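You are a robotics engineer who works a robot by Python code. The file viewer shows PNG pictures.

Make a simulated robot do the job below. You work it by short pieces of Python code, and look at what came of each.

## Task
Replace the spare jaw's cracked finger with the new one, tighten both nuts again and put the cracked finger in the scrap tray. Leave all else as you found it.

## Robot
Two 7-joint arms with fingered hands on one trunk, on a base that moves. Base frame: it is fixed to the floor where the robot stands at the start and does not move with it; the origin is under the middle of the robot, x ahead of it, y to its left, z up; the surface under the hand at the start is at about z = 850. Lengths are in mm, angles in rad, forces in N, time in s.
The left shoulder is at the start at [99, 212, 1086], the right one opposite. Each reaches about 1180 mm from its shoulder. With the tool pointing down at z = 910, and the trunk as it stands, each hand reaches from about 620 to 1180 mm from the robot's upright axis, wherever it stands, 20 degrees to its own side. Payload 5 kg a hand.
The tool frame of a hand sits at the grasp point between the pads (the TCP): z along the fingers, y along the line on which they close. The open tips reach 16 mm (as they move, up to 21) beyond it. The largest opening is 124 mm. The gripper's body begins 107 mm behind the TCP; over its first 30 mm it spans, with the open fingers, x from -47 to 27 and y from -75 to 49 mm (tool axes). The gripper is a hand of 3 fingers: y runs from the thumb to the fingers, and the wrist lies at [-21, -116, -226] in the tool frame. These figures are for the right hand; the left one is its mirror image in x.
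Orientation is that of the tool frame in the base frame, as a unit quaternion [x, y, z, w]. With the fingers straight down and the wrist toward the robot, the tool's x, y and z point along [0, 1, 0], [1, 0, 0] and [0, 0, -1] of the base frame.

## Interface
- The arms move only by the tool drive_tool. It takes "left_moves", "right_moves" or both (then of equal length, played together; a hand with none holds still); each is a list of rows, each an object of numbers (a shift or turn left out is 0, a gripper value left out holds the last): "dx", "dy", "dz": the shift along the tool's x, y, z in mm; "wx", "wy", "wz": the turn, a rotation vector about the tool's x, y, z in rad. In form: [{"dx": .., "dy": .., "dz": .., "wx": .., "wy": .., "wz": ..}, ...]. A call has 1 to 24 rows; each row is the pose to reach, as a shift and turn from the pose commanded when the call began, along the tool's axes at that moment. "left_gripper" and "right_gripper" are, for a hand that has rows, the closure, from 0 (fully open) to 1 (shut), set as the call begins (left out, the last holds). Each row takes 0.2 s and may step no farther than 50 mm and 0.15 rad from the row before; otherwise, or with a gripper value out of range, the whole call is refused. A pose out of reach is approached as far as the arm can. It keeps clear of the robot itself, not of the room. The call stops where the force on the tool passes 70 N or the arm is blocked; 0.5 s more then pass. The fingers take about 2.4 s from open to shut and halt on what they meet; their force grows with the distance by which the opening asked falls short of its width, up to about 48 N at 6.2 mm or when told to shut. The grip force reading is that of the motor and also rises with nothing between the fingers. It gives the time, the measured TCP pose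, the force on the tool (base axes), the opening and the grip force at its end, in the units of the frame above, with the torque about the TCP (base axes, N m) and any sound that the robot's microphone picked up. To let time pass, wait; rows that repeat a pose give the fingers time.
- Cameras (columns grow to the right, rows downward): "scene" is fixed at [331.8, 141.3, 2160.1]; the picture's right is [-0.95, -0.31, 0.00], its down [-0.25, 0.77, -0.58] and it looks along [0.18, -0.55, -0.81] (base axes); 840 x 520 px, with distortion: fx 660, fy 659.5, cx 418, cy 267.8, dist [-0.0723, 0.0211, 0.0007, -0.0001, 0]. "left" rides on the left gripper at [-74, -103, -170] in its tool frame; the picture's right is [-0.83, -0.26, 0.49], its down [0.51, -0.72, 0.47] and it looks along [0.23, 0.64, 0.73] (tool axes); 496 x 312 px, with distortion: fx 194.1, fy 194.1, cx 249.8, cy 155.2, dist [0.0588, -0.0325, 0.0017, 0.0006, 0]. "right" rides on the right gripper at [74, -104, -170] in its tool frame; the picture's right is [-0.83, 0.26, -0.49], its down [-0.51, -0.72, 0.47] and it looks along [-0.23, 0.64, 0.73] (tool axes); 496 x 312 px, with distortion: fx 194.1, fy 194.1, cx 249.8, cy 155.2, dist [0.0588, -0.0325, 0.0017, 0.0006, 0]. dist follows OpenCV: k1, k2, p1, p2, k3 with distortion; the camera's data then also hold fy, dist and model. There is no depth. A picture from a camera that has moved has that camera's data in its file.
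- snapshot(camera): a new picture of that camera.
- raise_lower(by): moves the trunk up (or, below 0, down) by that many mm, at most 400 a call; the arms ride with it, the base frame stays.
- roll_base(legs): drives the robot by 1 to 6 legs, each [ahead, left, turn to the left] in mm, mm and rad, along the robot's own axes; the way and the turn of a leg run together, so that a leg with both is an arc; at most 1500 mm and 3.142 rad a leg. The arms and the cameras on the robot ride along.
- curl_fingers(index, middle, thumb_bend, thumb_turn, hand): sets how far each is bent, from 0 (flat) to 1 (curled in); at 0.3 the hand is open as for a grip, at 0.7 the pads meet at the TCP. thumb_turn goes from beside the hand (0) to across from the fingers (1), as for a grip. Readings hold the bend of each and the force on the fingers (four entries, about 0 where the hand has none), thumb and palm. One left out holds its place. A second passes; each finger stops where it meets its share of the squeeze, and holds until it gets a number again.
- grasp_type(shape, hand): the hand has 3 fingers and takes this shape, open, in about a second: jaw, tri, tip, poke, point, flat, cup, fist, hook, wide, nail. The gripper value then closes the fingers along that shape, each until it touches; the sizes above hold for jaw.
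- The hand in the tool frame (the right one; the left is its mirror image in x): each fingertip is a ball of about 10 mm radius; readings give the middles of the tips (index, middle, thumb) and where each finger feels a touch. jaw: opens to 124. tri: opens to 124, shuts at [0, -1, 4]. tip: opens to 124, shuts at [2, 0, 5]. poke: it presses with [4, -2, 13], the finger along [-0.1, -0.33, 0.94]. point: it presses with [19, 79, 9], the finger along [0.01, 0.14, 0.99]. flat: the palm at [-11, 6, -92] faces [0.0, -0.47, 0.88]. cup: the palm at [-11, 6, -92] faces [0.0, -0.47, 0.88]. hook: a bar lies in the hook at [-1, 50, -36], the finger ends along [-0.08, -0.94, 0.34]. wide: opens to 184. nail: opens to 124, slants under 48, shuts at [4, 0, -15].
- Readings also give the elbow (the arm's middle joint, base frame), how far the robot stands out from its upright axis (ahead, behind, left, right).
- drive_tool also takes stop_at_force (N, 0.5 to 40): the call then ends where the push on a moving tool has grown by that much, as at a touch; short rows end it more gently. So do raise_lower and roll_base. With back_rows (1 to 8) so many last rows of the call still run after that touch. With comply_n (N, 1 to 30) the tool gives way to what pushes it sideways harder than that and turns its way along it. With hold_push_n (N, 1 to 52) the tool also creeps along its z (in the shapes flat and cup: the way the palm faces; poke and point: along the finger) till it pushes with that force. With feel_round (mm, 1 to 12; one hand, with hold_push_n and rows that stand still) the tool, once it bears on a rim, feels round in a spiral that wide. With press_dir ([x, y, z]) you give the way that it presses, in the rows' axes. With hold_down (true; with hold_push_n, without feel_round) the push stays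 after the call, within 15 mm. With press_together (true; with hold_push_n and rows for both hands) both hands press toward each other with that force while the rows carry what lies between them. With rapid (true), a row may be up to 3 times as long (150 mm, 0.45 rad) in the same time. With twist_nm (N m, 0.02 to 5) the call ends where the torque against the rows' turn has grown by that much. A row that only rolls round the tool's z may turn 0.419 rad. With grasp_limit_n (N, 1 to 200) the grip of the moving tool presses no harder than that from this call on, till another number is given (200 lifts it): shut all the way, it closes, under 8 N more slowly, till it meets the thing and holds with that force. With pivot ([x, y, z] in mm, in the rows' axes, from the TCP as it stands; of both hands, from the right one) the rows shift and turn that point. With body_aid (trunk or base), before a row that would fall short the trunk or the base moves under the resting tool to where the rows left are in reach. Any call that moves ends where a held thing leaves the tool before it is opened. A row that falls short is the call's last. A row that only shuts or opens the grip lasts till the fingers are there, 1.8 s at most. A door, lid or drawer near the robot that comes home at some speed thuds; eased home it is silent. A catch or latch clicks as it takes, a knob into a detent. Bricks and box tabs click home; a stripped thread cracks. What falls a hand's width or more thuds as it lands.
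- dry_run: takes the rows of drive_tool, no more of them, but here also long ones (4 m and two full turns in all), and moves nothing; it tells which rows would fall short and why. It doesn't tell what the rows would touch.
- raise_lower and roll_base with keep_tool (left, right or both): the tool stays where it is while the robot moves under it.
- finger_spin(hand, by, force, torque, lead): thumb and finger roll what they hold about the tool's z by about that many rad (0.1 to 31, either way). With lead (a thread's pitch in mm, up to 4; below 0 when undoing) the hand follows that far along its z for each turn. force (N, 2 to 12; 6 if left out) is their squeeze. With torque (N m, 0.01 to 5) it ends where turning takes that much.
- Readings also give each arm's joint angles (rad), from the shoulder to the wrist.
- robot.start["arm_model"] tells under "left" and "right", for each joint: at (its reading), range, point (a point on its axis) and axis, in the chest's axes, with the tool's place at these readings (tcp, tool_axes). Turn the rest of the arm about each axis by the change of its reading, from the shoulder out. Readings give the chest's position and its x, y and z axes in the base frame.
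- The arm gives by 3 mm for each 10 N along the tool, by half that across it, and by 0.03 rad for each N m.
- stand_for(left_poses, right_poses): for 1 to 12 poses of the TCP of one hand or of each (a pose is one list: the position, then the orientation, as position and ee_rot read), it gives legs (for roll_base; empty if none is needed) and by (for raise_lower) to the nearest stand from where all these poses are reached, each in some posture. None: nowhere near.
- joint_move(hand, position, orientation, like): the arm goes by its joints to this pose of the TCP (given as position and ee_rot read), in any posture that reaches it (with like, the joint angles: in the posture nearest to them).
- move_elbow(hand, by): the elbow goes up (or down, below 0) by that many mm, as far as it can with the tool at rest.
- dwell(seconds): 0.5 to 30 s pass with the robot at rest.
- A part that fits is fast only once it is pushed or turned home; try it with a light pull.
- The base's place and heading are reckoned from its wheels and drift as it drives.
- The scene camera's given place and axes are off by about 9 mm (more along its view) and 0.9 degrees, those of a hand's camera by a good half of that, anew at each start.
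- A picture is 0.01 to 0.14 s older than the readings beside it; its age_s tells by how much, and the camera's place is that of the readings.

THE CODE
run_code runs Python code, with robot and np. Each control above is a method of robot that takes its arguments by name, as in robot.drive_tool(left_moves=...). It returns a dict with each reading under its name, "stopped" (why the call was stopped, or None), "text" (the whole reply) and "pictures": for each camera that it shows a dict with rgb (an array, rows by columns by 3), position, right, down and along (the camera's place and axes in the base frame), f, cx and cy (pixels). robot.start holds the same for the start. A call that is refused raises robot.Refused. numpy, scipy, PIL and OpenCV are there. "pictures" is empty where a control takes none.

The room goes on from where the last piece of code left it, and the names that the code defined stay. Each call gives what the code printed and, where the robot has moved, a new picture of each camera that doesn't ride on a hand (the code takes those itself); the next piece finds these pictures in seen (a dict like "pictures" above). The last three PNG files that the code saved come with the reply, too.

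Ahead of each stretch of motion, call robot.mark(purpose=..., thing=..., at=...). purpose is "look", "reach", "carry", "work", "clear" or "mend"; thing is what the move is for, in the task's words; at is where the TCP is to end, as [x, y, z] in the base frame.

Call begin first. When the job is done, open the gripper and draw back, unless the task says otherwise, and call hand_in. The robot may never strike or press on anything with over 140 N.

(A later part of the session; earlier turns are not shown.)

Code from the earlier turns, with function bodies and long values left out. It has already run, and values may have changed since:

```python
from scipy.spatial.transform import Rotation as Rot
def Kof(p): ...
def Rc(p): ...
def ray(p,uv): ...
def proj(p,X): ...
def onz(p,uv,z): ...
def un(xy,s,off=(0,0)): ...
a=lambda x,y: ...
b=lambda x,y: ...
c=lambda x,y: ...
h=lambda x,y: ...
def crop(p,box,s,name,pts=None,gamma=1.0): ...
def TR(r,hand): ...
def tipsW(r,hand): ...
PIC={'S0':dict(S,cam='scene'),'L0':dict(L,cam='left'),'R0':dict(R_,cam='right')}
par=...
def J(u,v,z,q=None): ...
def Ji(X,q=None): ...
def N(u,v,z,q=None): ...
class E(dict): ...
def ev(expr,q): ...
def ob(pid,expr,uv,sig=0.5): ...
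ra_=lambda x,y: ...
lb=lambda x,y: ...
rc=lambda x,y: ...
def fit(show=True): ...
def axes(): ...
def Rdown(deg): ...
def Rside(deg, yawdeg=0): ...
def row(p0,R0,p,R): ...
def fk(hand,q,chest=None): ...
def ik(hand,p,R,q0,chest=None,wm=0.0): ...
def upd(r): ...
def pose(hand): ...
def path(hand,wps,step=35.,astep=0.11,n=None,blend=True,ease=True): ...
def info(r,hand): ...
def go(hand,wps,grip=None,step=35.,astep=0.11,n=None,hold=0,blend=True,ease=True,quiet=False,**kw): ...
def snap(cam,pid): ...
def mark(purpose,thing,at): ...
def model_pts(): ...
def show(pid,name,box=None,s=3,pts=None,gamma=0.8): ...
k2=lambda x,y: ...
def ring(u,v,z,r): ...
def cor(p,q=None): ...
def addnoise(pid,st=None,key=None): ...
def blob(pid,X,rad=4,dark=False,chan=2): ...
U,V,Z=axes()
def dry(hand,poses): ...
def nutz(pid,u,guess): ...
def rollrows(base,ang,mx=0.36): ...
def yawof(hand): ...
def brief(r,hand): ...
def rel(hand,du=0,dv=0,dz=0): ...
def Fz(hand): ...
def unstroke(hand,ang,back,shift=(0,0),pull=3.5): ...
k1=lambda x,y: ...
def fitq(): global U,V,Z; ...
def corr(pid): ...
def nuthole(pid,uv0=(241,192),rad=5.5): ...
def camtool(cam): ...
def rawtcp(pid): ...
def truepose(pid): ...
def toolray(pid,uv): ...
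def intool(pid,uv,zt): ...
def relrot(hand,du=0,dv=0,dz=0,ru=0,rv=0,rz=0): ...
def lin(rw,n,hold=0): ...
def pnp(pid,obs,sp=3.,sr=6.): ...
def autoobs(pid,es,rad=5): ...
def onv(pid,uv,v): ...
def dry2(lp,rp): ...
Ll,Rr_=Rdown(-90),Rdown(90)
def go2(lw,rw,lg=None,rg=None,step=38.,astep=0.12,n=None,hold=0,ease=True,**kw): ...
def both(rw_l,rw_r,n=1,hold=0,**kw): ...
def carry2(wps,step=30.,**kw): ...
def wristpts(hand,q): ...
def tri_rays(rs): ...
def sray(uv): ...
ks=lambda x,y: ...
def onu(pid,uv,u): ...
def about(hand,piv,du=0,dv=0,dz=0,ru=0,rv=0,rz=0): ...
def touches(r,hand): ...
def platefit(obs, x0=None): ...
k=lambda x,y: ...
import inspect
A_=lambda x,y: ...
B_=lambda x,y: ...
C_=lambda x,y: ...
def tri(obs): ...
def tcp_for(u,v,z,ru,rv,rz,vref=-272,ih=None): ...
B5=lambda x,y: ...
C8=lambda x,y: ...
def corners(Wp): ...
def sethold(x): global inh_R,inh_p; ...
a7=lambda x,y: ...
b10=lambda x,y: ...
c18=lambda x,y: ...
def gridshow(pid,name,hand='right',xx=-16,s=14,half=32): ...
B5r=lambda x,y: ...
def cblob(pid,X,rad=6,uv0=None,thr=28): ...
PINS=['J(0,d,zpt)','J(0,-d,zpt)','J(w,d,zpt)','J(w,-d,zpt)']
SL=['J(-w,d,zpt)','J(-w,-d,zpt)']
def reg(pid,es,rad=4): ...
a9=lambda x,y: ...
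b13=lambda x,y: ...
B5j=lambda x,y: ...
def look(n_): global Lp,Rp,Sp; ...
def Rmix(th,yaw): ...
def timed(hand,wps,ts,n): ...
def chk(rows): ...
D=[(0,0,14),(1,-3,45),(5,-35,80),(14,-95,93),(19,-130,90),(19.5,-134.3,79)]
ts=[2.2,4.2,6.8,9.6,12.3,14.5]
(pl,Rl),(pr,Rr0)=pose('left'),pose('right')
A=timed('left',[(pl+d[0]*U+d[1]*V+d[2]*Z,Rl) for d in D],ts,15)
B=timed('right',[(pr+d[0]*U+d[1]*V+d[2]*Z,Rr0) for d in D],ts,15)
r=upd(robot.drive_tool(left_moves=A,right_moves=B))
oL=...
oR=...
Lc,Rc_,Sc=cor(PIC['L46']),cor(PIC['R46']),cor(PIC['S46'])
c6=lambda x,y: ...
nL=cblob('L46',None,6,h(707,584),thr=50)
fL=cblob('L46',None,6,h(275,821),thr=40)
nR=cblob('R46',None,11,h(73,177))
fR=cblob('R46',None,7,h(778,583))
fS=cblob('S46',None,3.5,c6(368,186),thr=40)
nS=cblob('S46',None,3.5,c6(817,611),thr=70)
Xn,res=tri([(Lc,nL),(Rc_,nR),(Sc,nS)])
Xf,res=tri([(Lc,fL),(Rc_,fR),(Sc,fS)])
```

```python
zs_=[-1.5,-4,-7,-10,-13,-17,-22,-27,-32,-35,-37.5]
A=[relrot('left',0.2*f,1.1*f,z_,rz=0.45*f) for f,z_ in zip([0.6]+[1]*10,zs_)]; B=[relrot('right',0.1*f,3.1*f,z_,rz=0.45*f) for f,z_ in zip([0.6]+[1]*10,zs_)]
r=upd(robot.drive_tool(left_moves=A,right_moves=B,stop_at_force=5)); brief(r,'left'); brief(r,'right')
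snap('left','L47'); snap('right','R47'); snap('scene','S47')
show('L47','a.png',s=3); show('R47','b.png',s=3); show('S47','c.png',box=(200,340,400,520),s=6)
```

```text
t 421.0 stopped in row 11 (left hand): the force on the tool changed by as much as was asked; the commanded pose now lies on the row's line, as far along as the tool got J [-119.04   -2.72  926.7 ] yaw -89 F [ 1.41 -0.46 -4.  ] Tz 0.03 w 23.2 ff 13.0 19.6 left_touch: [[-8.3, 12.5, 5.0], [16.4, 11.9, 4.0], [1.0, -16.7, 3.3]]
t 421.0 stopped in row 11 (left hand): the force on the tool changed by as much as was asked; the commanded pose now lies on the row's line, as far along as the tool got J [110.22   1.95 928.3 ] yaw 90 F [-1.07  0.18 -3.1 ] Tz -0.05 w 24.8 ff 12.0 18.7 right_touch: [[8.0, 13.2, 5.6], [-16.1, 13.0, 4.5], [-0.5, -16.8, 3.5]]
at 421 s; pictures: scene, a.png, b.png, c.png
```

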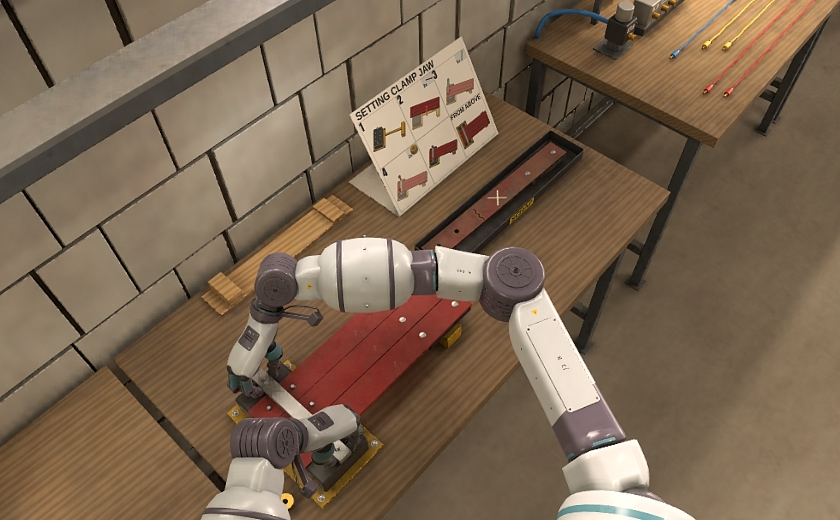

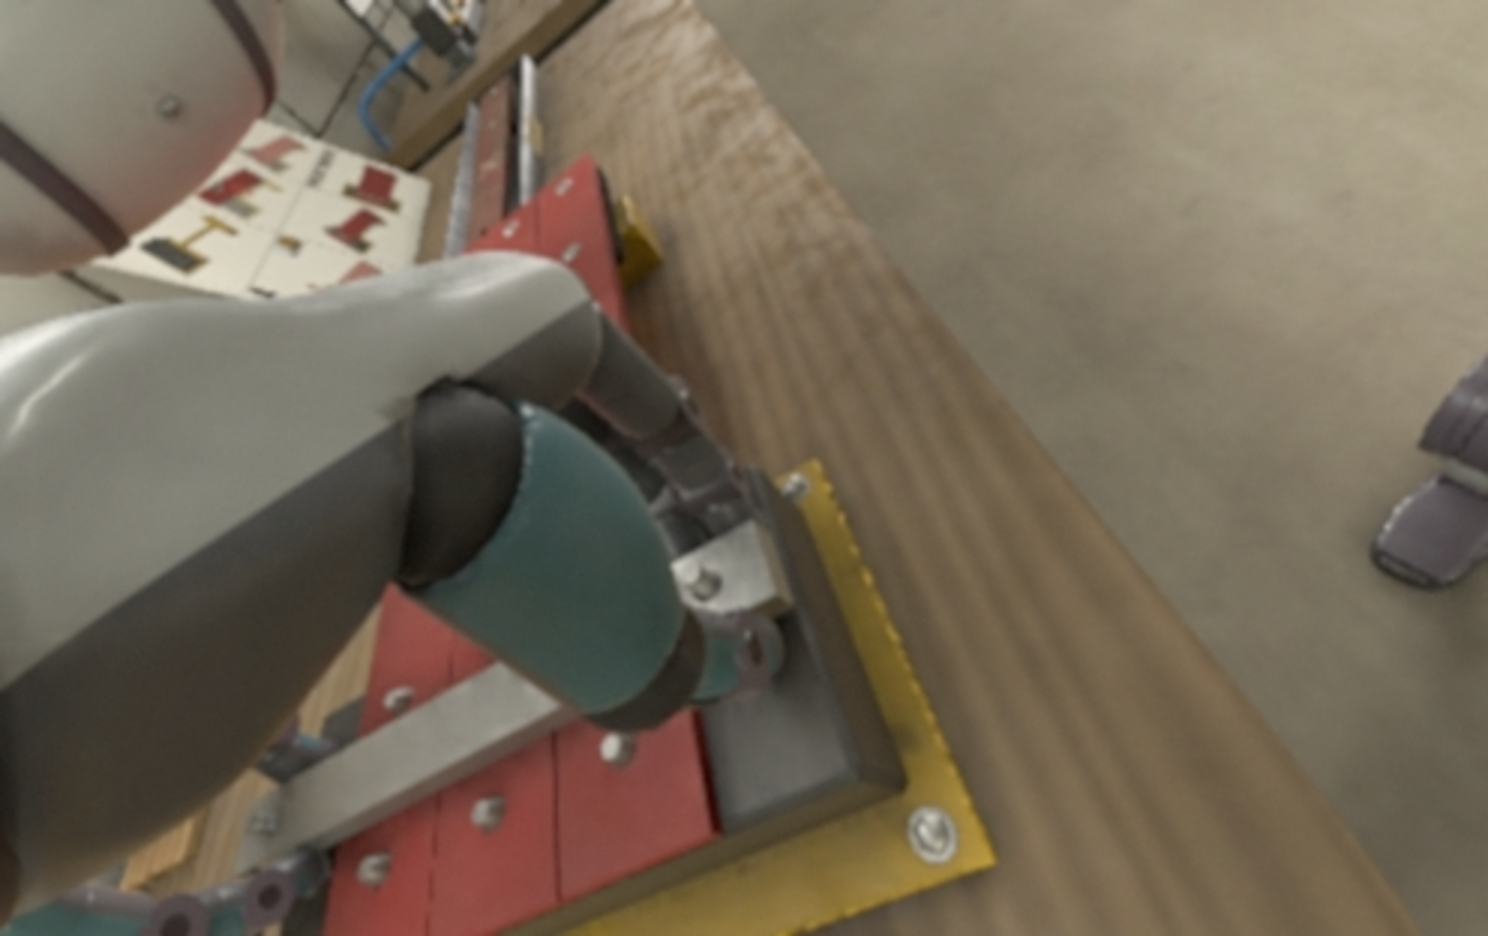

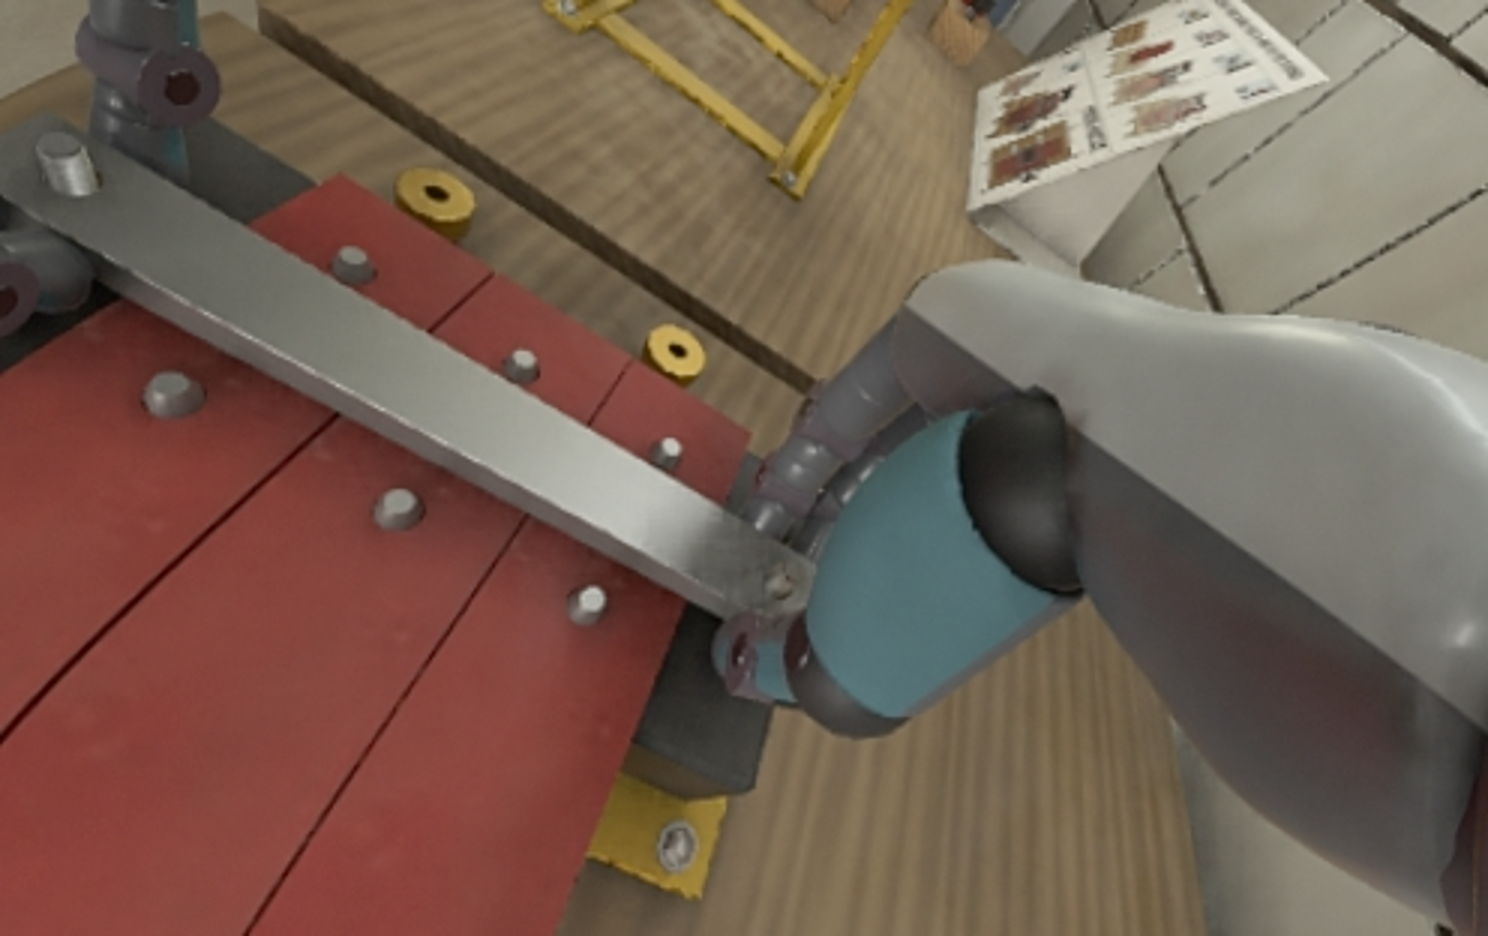

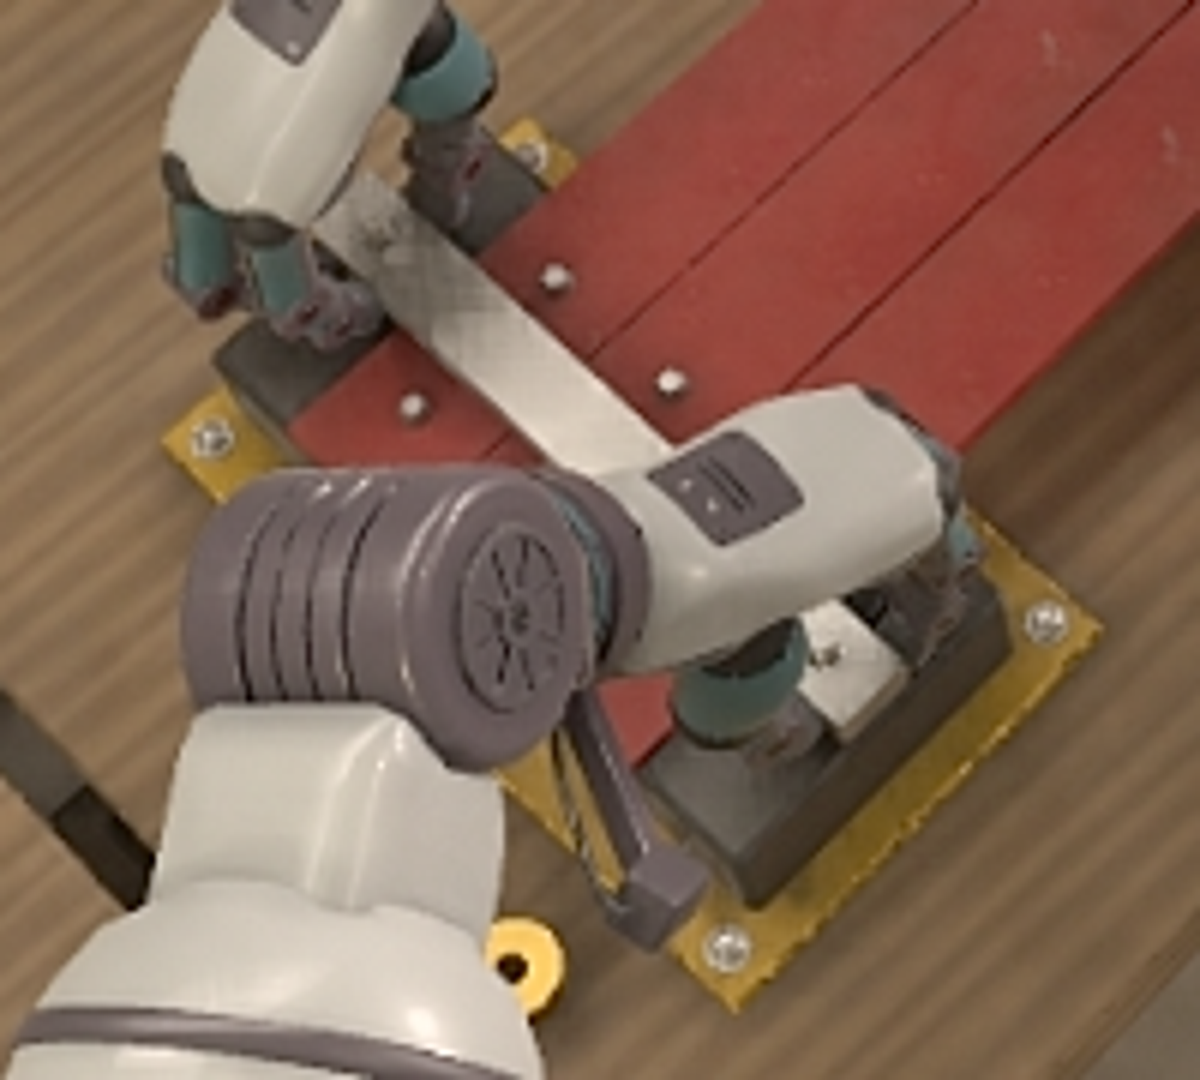

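```python
for pid in ('L3','L4','L5','L6','L7','L7b','L8','L9','L10','L11','Lt','L12','L13','L14','L15','L16'):
    st=PIC[pid]['st']; R_=Rot.from_quat(st['left_ee_rot']).as_matrix()
    print(pid,st['t'],Ji(np.array(st['left_position'])).round(1),'yaw',np.degrees(np.arctan2(R_[:,1]@V,R_[:,1]@U)).round(0),'w',st['left_width'],st['left_fingertips'],st.get('left_touch'),st['left_joint angles'])
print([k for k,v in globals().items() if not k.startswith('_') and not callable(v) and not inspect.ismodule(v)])
```

```text
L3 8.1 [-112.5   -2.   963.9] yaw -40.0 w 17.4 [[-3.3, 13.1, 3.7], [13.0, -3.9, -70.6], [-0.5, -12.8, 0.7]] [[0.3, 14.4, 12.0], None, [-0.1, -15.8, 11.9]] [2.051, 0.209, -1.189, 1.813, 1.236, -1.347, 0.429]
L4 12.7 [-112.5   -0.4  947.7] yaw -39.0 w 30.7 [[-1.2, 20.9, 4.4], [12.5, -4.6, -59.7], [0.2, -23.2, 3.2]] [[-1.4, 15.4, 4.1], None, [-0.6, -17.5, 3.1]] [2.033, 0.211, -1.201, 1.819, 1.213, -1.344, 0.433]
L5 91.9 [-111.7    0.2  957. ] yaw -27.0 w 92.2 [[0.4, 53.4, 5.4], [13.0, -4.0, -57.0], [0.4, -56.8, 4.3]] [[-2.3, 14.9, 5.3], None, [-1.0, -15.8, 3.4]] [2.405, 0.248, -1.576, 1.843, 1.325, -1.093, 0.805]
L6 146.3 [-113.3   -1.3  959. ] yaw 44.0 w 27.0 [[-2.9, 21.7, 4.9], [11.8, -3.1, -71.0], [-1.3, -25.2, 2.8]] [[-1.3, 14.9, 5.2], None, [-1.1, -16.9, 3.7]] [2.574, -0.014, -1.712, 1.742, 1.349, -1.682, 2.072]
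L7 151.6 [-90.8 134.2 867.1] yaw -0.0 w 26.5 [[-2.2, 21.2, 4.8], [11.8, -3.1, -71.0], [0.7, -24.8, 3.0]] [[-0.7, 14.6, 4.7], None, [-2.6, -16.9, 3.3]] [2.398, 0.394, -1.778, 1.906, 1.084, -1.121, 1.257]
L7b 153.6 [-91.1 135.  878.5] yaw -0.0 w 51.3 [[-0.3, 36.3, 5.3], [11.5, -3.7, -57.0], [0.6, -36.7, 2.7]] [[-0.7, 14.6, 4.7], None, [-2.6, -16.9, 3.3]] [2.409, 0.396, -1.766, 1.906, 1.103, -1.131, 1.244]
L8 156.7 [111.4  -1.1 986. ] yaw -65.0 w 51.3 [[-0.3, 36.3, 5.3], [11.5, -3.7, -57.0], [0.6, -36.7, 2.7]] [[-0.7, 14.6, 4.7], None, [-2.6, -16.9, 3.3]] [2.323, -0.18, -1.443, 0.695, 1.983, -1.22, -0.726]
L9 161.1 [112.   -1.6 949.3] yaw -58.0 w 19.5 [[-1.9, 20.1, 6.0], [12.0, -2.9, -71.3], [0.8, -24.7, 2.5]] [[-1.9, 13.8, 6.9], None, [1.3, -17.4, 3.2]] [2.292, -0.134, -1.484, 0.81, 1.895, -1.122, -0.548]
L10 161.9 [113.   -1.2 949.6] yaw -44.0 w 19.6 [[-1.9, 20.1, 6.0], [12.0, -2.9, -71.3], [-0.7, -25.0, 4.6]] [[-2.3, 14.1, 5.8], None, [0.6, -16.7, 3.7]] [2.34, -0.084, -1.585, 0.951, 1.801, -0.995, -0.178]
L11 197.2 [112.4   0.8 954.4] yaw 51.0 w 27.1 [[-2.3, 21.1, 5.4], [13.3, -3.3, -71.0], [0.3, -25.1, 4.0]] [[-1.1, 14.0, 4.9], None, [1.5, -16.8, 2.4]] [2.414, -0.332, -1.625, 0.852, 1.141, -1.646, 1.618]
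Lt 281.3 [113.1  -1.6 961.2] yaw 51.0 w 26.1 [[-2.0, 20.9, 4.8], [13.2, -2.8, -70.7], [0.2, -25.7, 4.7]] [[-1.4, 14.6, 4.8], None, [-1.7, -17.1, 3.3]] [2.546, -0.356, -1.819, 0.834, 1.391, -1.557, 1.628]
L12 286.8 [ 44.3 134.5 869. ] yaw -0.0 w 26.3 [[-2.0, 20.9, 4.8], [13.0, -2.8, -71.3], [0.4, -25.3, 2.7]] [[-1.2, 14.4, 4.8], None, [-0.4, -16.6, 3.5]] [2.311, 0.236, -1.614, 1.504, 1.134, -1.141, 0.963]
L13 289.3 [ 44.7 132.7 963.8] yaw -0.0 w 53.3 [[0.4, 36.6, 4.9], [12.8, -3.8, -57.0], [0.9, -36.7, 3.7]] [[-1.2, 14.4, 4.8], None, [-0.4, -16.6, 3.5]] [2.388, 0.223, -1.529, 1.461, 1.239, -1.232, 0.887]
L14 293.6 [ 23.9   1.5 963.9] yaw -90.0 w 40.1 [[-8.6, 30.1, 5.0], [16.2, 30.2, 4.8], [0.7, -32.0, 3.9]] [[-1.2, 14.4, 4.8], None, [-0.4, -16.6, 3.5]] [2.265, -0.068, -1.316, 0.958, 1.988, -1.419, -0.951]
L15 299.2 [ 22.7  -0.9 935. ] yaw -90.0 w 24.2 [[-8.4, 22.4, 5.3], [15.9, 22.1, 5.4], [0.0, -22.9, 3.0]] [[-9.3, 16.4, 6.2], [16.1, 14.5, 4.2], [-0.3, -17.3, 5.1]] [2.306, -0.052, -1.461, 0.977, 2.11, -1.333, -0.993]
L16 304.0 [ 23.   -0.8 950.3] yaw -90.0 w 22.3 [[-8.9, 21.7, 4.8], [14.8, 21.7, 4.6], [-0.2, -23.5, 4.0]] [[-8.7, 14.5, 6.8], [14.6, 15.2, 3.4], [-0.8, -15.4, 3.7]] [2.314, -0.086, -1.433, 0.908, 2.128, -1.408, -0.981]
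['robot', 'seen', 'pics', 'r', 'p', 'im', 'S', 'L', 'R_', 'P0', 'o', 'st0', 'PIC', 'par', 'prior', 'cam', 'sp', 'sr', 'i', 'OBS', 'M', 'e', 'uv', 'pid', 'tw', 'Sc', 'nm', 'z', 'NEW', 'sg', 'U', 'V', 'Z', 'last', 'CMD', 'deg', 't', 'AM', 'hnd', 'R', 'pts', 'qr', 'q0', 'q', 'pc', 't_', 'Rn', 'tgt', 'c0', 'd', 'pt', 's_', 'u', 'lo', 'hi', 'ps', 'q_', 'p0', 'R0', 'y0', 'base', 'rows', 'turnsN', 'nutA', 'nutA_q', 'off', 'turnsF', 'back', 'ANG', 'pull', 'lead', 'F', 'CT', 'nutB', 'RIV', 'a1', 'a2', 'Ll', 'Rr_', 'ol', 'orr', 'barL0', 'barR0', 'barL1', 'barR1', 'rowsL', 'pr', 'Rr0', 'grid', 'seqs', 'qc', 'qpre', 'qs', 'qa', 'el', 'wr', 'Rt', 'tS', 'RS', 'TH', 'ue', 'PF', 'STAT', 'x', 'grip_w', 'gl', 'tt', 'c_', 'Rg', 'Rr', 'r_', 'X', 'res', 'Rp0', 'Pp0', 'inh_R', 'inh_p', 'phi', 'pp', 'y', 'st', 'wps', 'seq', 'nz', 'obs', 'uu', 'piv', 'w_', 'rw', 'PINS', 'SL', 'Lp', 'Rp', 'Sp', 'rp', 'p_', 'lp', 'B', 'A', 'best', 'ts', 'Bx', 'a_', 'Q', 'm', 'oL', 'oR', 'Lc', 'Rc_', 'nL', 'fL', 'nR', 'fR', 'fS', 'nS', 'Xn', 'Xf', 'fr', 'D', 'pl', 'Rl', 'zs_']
at 421 s; pictures: none, as the robot has not moved
```

```python
(pl,Rl),(pr,Rr0)=pose('left'),pose('right')
lp=[(pl-0.6*Z,Rl),(pl+3*Z,Rl),(pl+45*Z,Rl),(J(-108,45,985),Rdown(-60)),(J(-94,120,960),Rdown(-15)),(J(-90.5,133.3,925),Rdown(0))]
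rp=[(pr-0.6*Z,Rr0),(pr+3*Z,Rr0),(pr+45*Z,Rr0),(J(100,-60,1000),Rr_),(J(72,-210,1003),Rr_),(J(62,-260,1000),Rr_)]
ts=[2,3,6,10.3,16.3,20]
A=timed('left',lp,ts,20); B=timed('right',rp,ts,20); chk(A); chk(B)
t_=robot.dry_run(left_moves=A,right_moves=B)['text'].split('\n')[0]; print(t_)
```

```text
max step 17.9 max turn 0.154
max step 29.0 max turn 0.003
every row is in reach
at 421 s; pictures: scene
```

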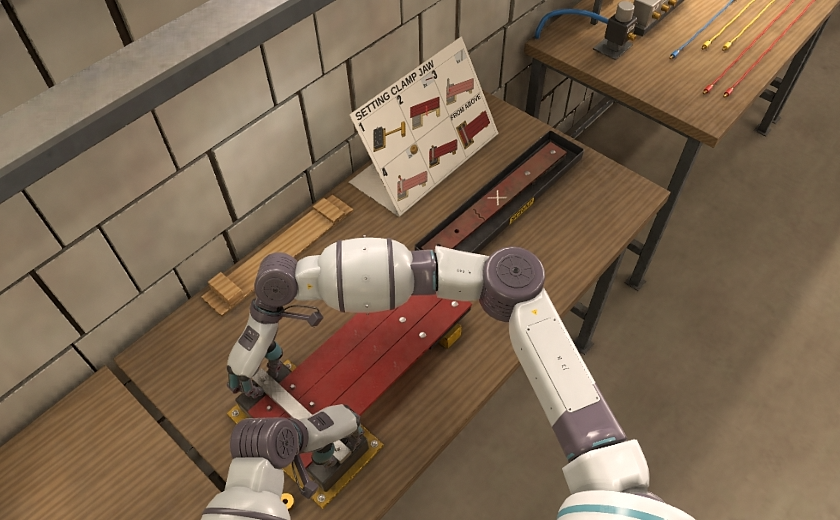

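```python
ts=[2,3,6,10.8,17.2,21]
A=timed('left',lp,ts,21); B=timed('right',rp,ts,21); chk(A)
mark('clear','clamp bar',J(-90.5,133.3,925))
r=upd(robot.drive_tool(left_moves=A,right_moves=B,left_gripper=0.665,right_gripper=0.665)); brief(r,'left'); brief(r,'right')
mark('reach','near nut',J(-90.5,133.3,867.5))
r=upd(robot.grasp_type(shape='tip',hand='left')); info(r,'left')
snap('left','L48'); snap('right','R48'); snap('scene','S48')
show('L48','a.png',s=3); show('R48','b.png',s=3); show('S48','c.png',box=(200,340,400,520),s=6)
```

```text
max step 18.0 max turn 0.141
t 427.5 None J [-88.98 133.72 924.5 ] yaw -0 F [-0.06 -0.36  0.6 ] Tz -0.01 w 41.9 ff 0.0 0.0
t 427.5 None J [  61.66 -259.6  1001.2 ] yaw 90 F [-0.15  0.59  0.1 ] Tz 0.01 w 41.9 ff 0.0 0.1
left t 428.4 stop: None J [-89.3  133.69 924.6 ] z_J [0.001, 0.004, -1.0] y_J [1.0, -0.005, 0.0]
   F [-0.65  0.47  0.  ] T [-0.    0.03  0.  ] w 124.2 g 0.0 bend [0.3, 0.91, 0.3, 0.97] ff [0.0, 0.0, 0.1, 0.0, 0.1, 0.0]
   tips [[-1.3, 71.4, 2.3], [13.1, -4.0, -53.0], [0.3, -71.8, 1.7]] q [2.632, 0.377, -1.847, 1.897, 1.278, -1.058, 1.234] chest [88.7, 0.5, 1075.8]
at 428 s; pictures: scene, a.png, b.png, c.png
```

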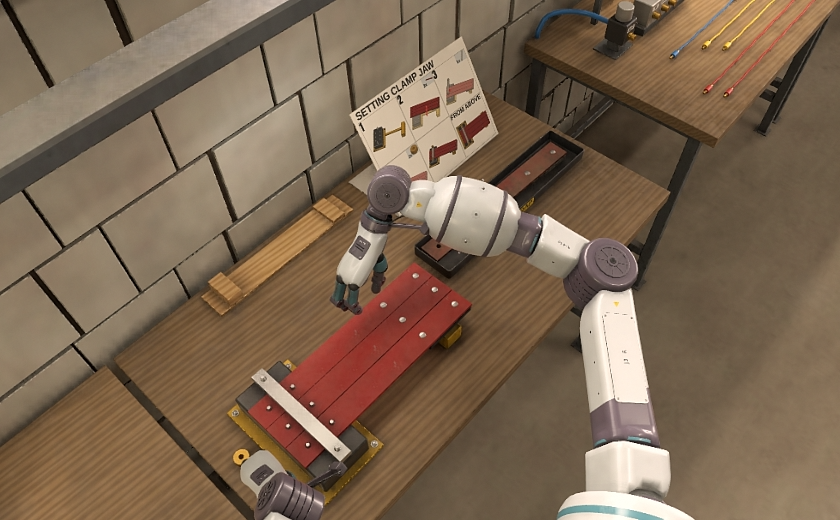

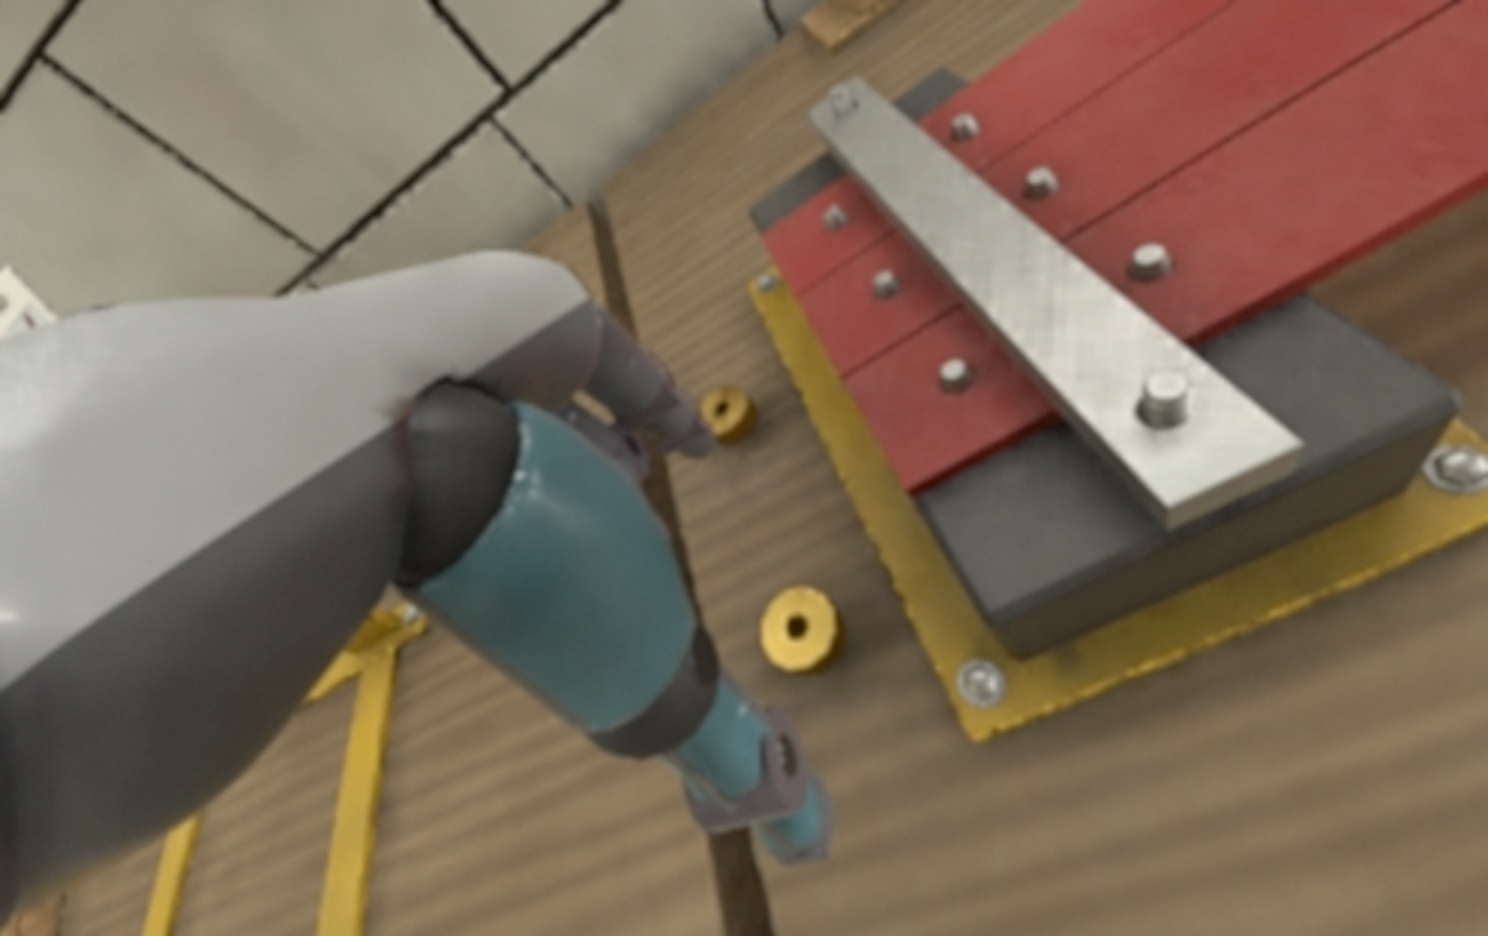

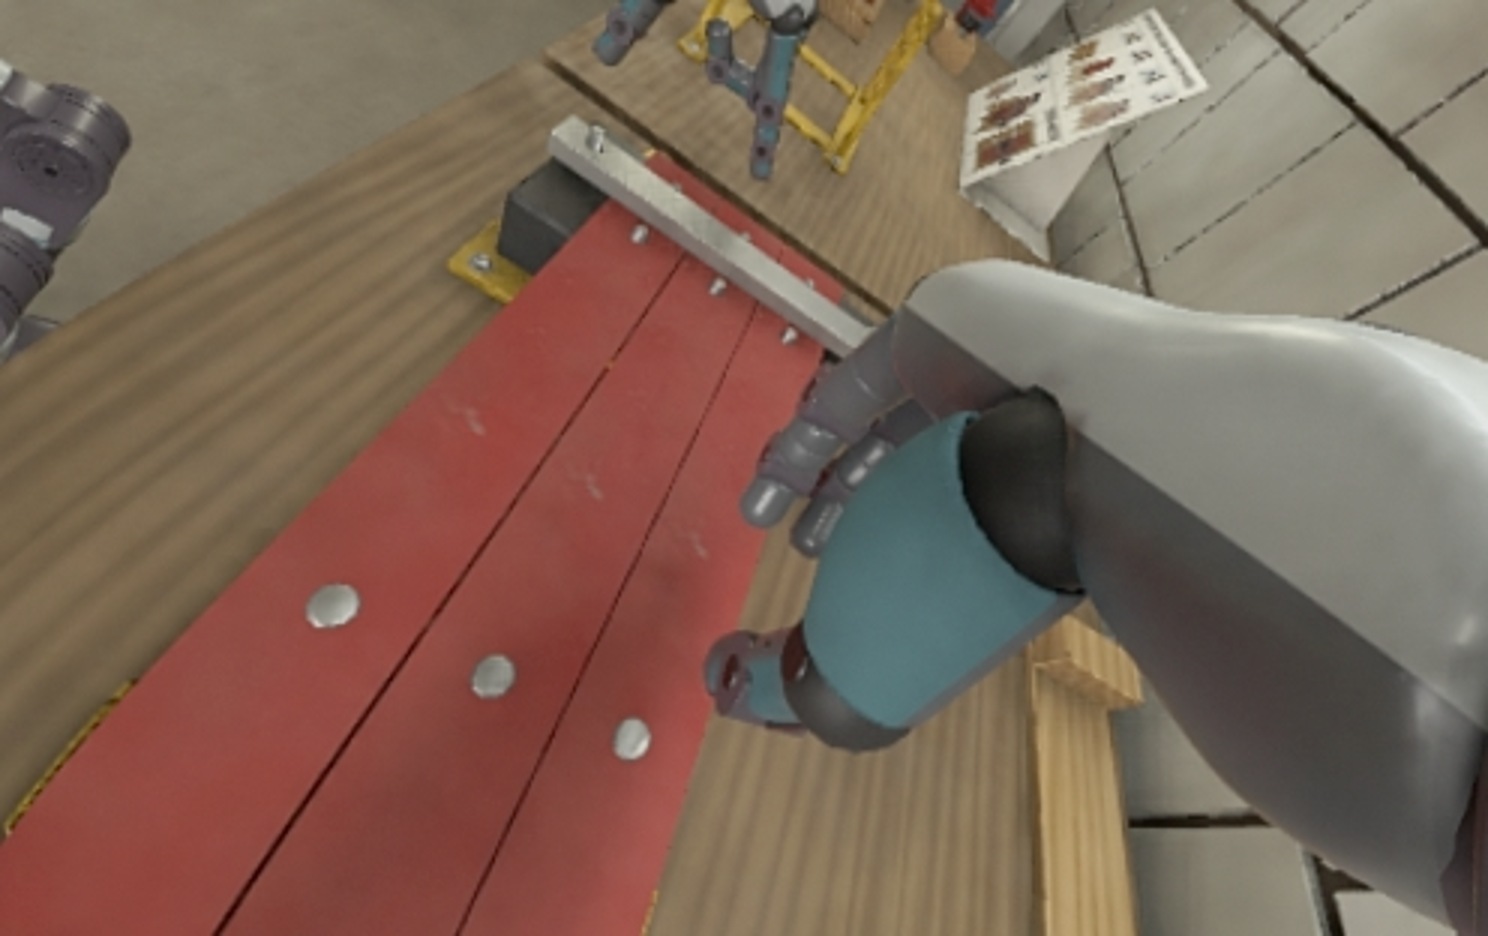

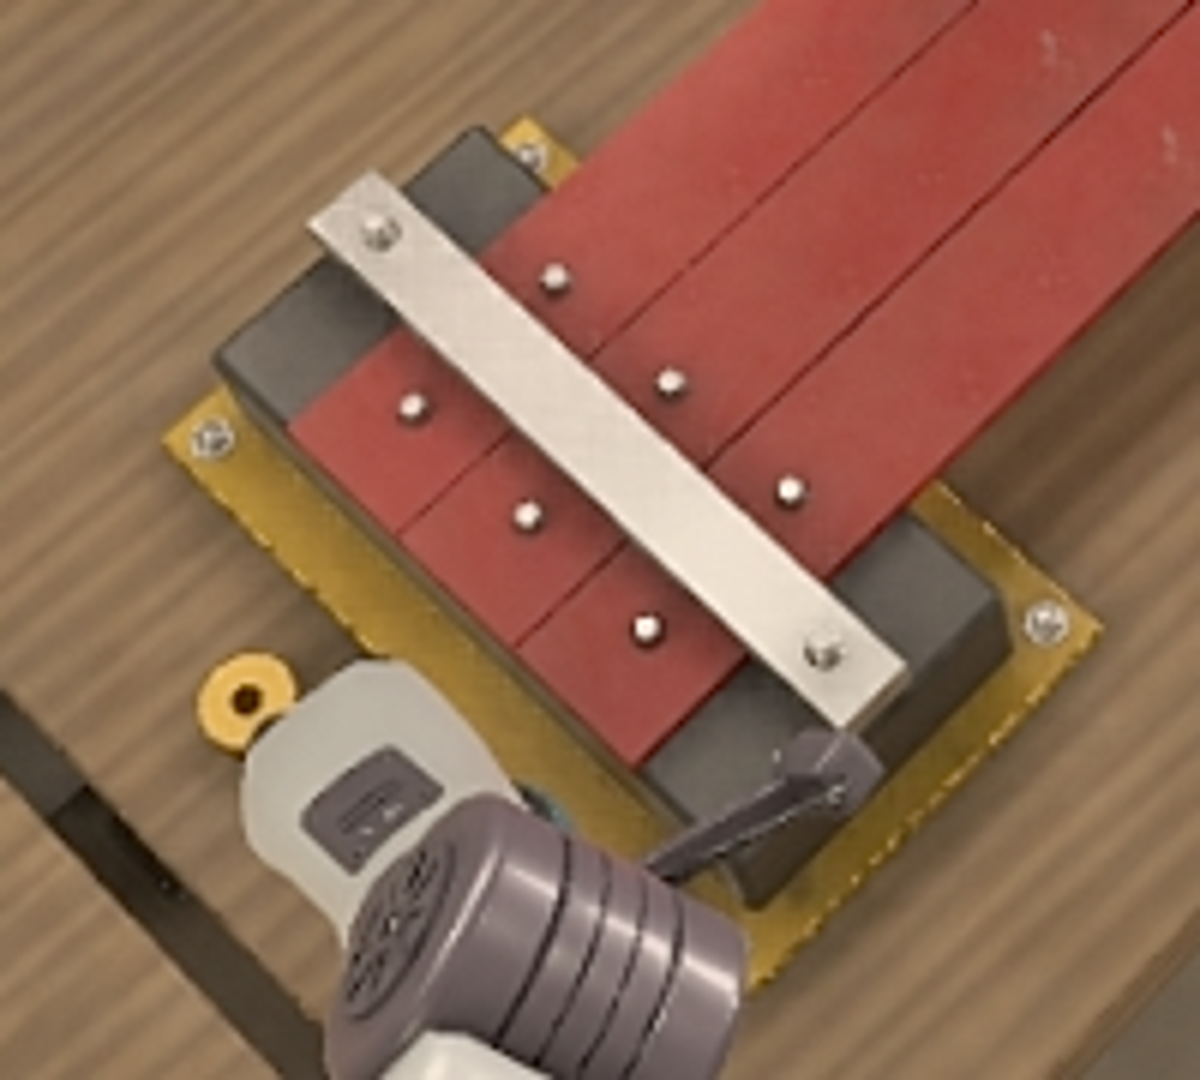

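```python
oL=[('J(-su,sv,zs)',cblob('L48',None,10,h(981,683),thr=45)),('J(su,sv,zs)',h(767,284)),('J(-su,-sv2,zs)',h(1461,468))]+autoobs('L48',PINS+SL,4)
pnp('L48',oL,1.5,3); print([(e,np.round(uv-proj(cor(PIC['L48']),ev(e,par))[0],1).tolist()) for e,uv in oL])
Lc=cor(PIC['L48']); un_=nuthole('L48',h(797,626)); print('near nut',Ji(onz(Lc,un_,871.7)),'far nut',Ji(onz(Lc,nuthole('L48',h(720,409),3.5),871.7)),'stud top',Ji(onz(Lc,h(1165,385),943.3)))
tp,Rt_=truepose('L48'); print('true TCP',Ji(tp),'corr',(corr('L48')@np.c_[U,V,Z]).round(1),(np.c_[U,V,Z].T@Rt_).round(4))
for pid in ('L6','L7','L11','Lt','L12'):
    uv=nuthole(pid); print(pid,uv.round(2),intool(pid,uv,-4).round(1))
```

```text
L48 pnp [ 0.49  0.26 -0.32 -0.12 -5.83  0.87] res 1.25
[('J(-su,sv,zs)', [-0.1, -0.1]), ('J(su,sv,zs)', [-0.4, 0.0]), ('J(-su,-sv2,zs)', [0.5, -0.2]), ('J(0,d,zpt)', [-0.1, -0.2]), ('J(0,-d,zpt)', [0.3, -0.1]), ('J(w,d,zpt)', [0.0, 0.3]), ('J(w,-d,zpt)', [1.3, 0.4]), ('J(-w,d,zpt)', [-0.3, -0.0]), ('J(-w,-d,zpt)', [-0.7, 0.1])]
near nut [-91.29 133.43 871.7 ] far nut [ 45.01 133.65 871.7 ] stud top [-112.39    0.51  943.3 ]
true TCP [-88.99 133.76 925.43] corr [0.3 0.1 0.8] [[ 0.    1.    0.  ]
 [ 1.   -0.    0.01]
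 [ 0.01  0.   -1.  ]]
L6 [241.14 190.88] [-1.5 -0.4 -4. ]
L7 [241.11 190.63] [-1.5 -0.1 -4. ]
L11 [240.69 193.03] [-0.4 -2.4 -4. ]
Lt [241.69 192.28] [-1.7 -2.2 -4. ]
L12 [241.36 191.36] [-1.6 -1.  -4. ]
at 428 s; pictures: none, as the robot has not moved
```

```python
fr=np.array([0.08,0.22,0.4,0.58,0.74,0.87,0.96,1.0])
A=[rel('left',-0.9*min(1,2*f),0.8*min(1,2*f),-57.6*f) for f in fr]
r=upd(robot.drive_tool(left_moves=A,left_gripper=0.63)); brief(r,'left')
r=upd(robot.drive_tool(left_moves=[dict(dz=0)],left_gripper=1.0,grasp_limit_n=12)); brief(r,'left')
snap('left','L49'); uv=nuthole('L49'); print(uv,intool('L49',uv,-4).round(1))
show('L49','a.png',s=3)
```

```text
t 430.6 None J [-90.69 133.39 866.8 ] yaw -0 F [-0.06  0.63 -0.9 ] Tz -0.01 w 45.1 ff 0.0 0.0
t 432.3 None J [-90.6  133.43 867.  ] yaw -0 F [1.04 0.36 0.3 ] Tz 0.0 w 26.4 ff 10.5 10.1 left_touch: [[-1.5, 16.0, 5.6], -, [-0.6, -15.7, 2.6]]
[241.45 190.14] [-2.   0.2 -4. ]
at 432 s; pictures: scene, a.png
```

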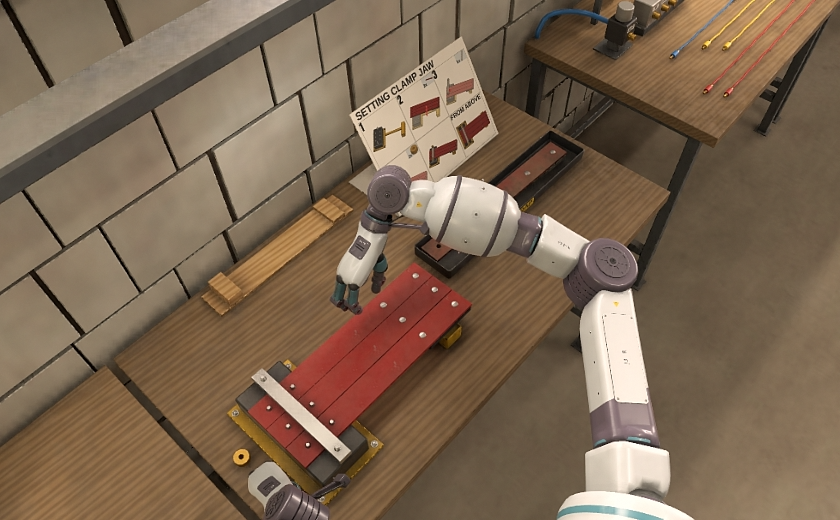

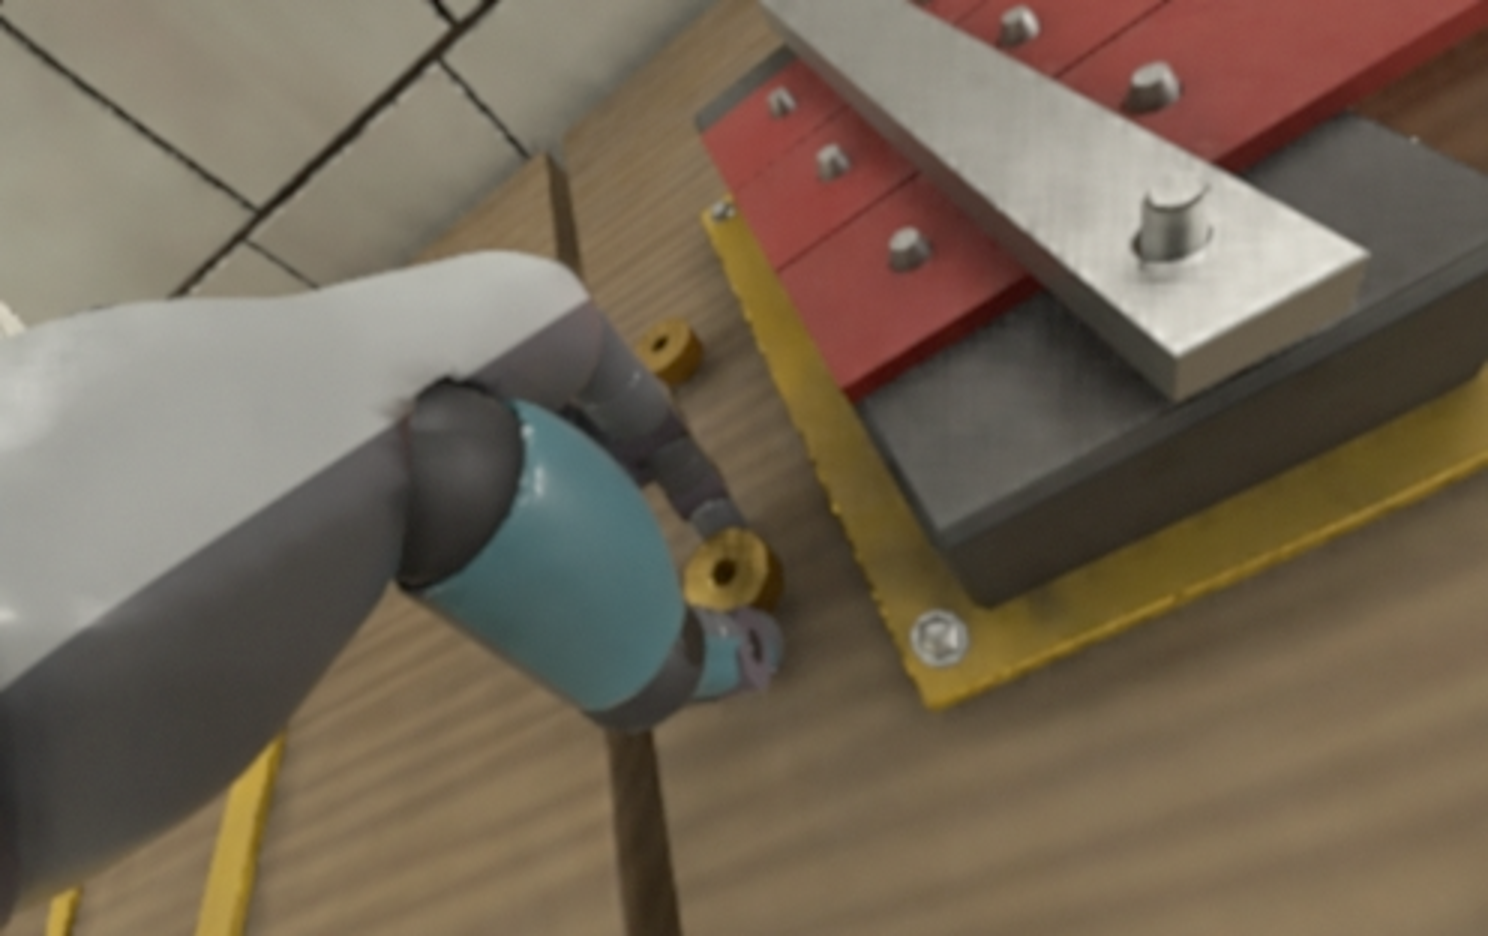

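```python
Rg=Rdown(44); tgt=J(-112,0,964.5)-Rg@np.array([-1.8,0,0])
mark('carry','near nut',J(-112,0,957))
lp=[(J(-91,131,900),Rdown(3)),(J(-96,105,955),Rdown(15)),(J(-108,30,978),Rdown(36)),(tgt+7*Z,Rg),(tgt,Rg)]
A=timed('left',lp,[2.5,5,8.5,11.3,13],13); chk(A); print(robot.dry_run(left_moves=A)['text'].split('\n')[0])
r=upd(robot.drive_tool(left_moves=A)); info(r,'left')
snap('left','L50'); snap('right','R50'); snap('scene','S50')
show('L50','a.png',s=3); show('R50','b.png',box=(150,0,300,120),s=8); show('S50','c.png',box=(260,380,400,520),s=8)
```

```text
max step 27.7 max turn 0.117
every row is in reach
left t 435.5 stop: None J [-112.49    2.2   965.2 ] z_J [-0.001, -0.006, -1.0] y_J [0.721, 0.693, -0.005]
   F [-0.56 -0.47 -2.2 ] T [ 0.01 -0.02  0.03] w 27.7 g 11.7 bend [0.61, 1.0, 0.61, 1.0] ff [10.6, 0.1, 0.1, 0.1, 10.6, 0.0]
   tips [[-2.1, 22.0, 4.9], [12.9, -3.8, -71.8], [0.4, -24.4, 2.9]] q [2.648, -0.002, -1.693, 1.738, 1.403, -1.681, 2.044] chest [88.4, 0.0, 1075.8]
   >> left_touch: [[-1.4, 15.9, 5.2], -, [-0.8, -15.6, 3.3]]
   >> left joints allow a turn about the tool's z of: [4.538, -1.396]
at 436 s; pictures: scene, a.png, b.png, c.png
```

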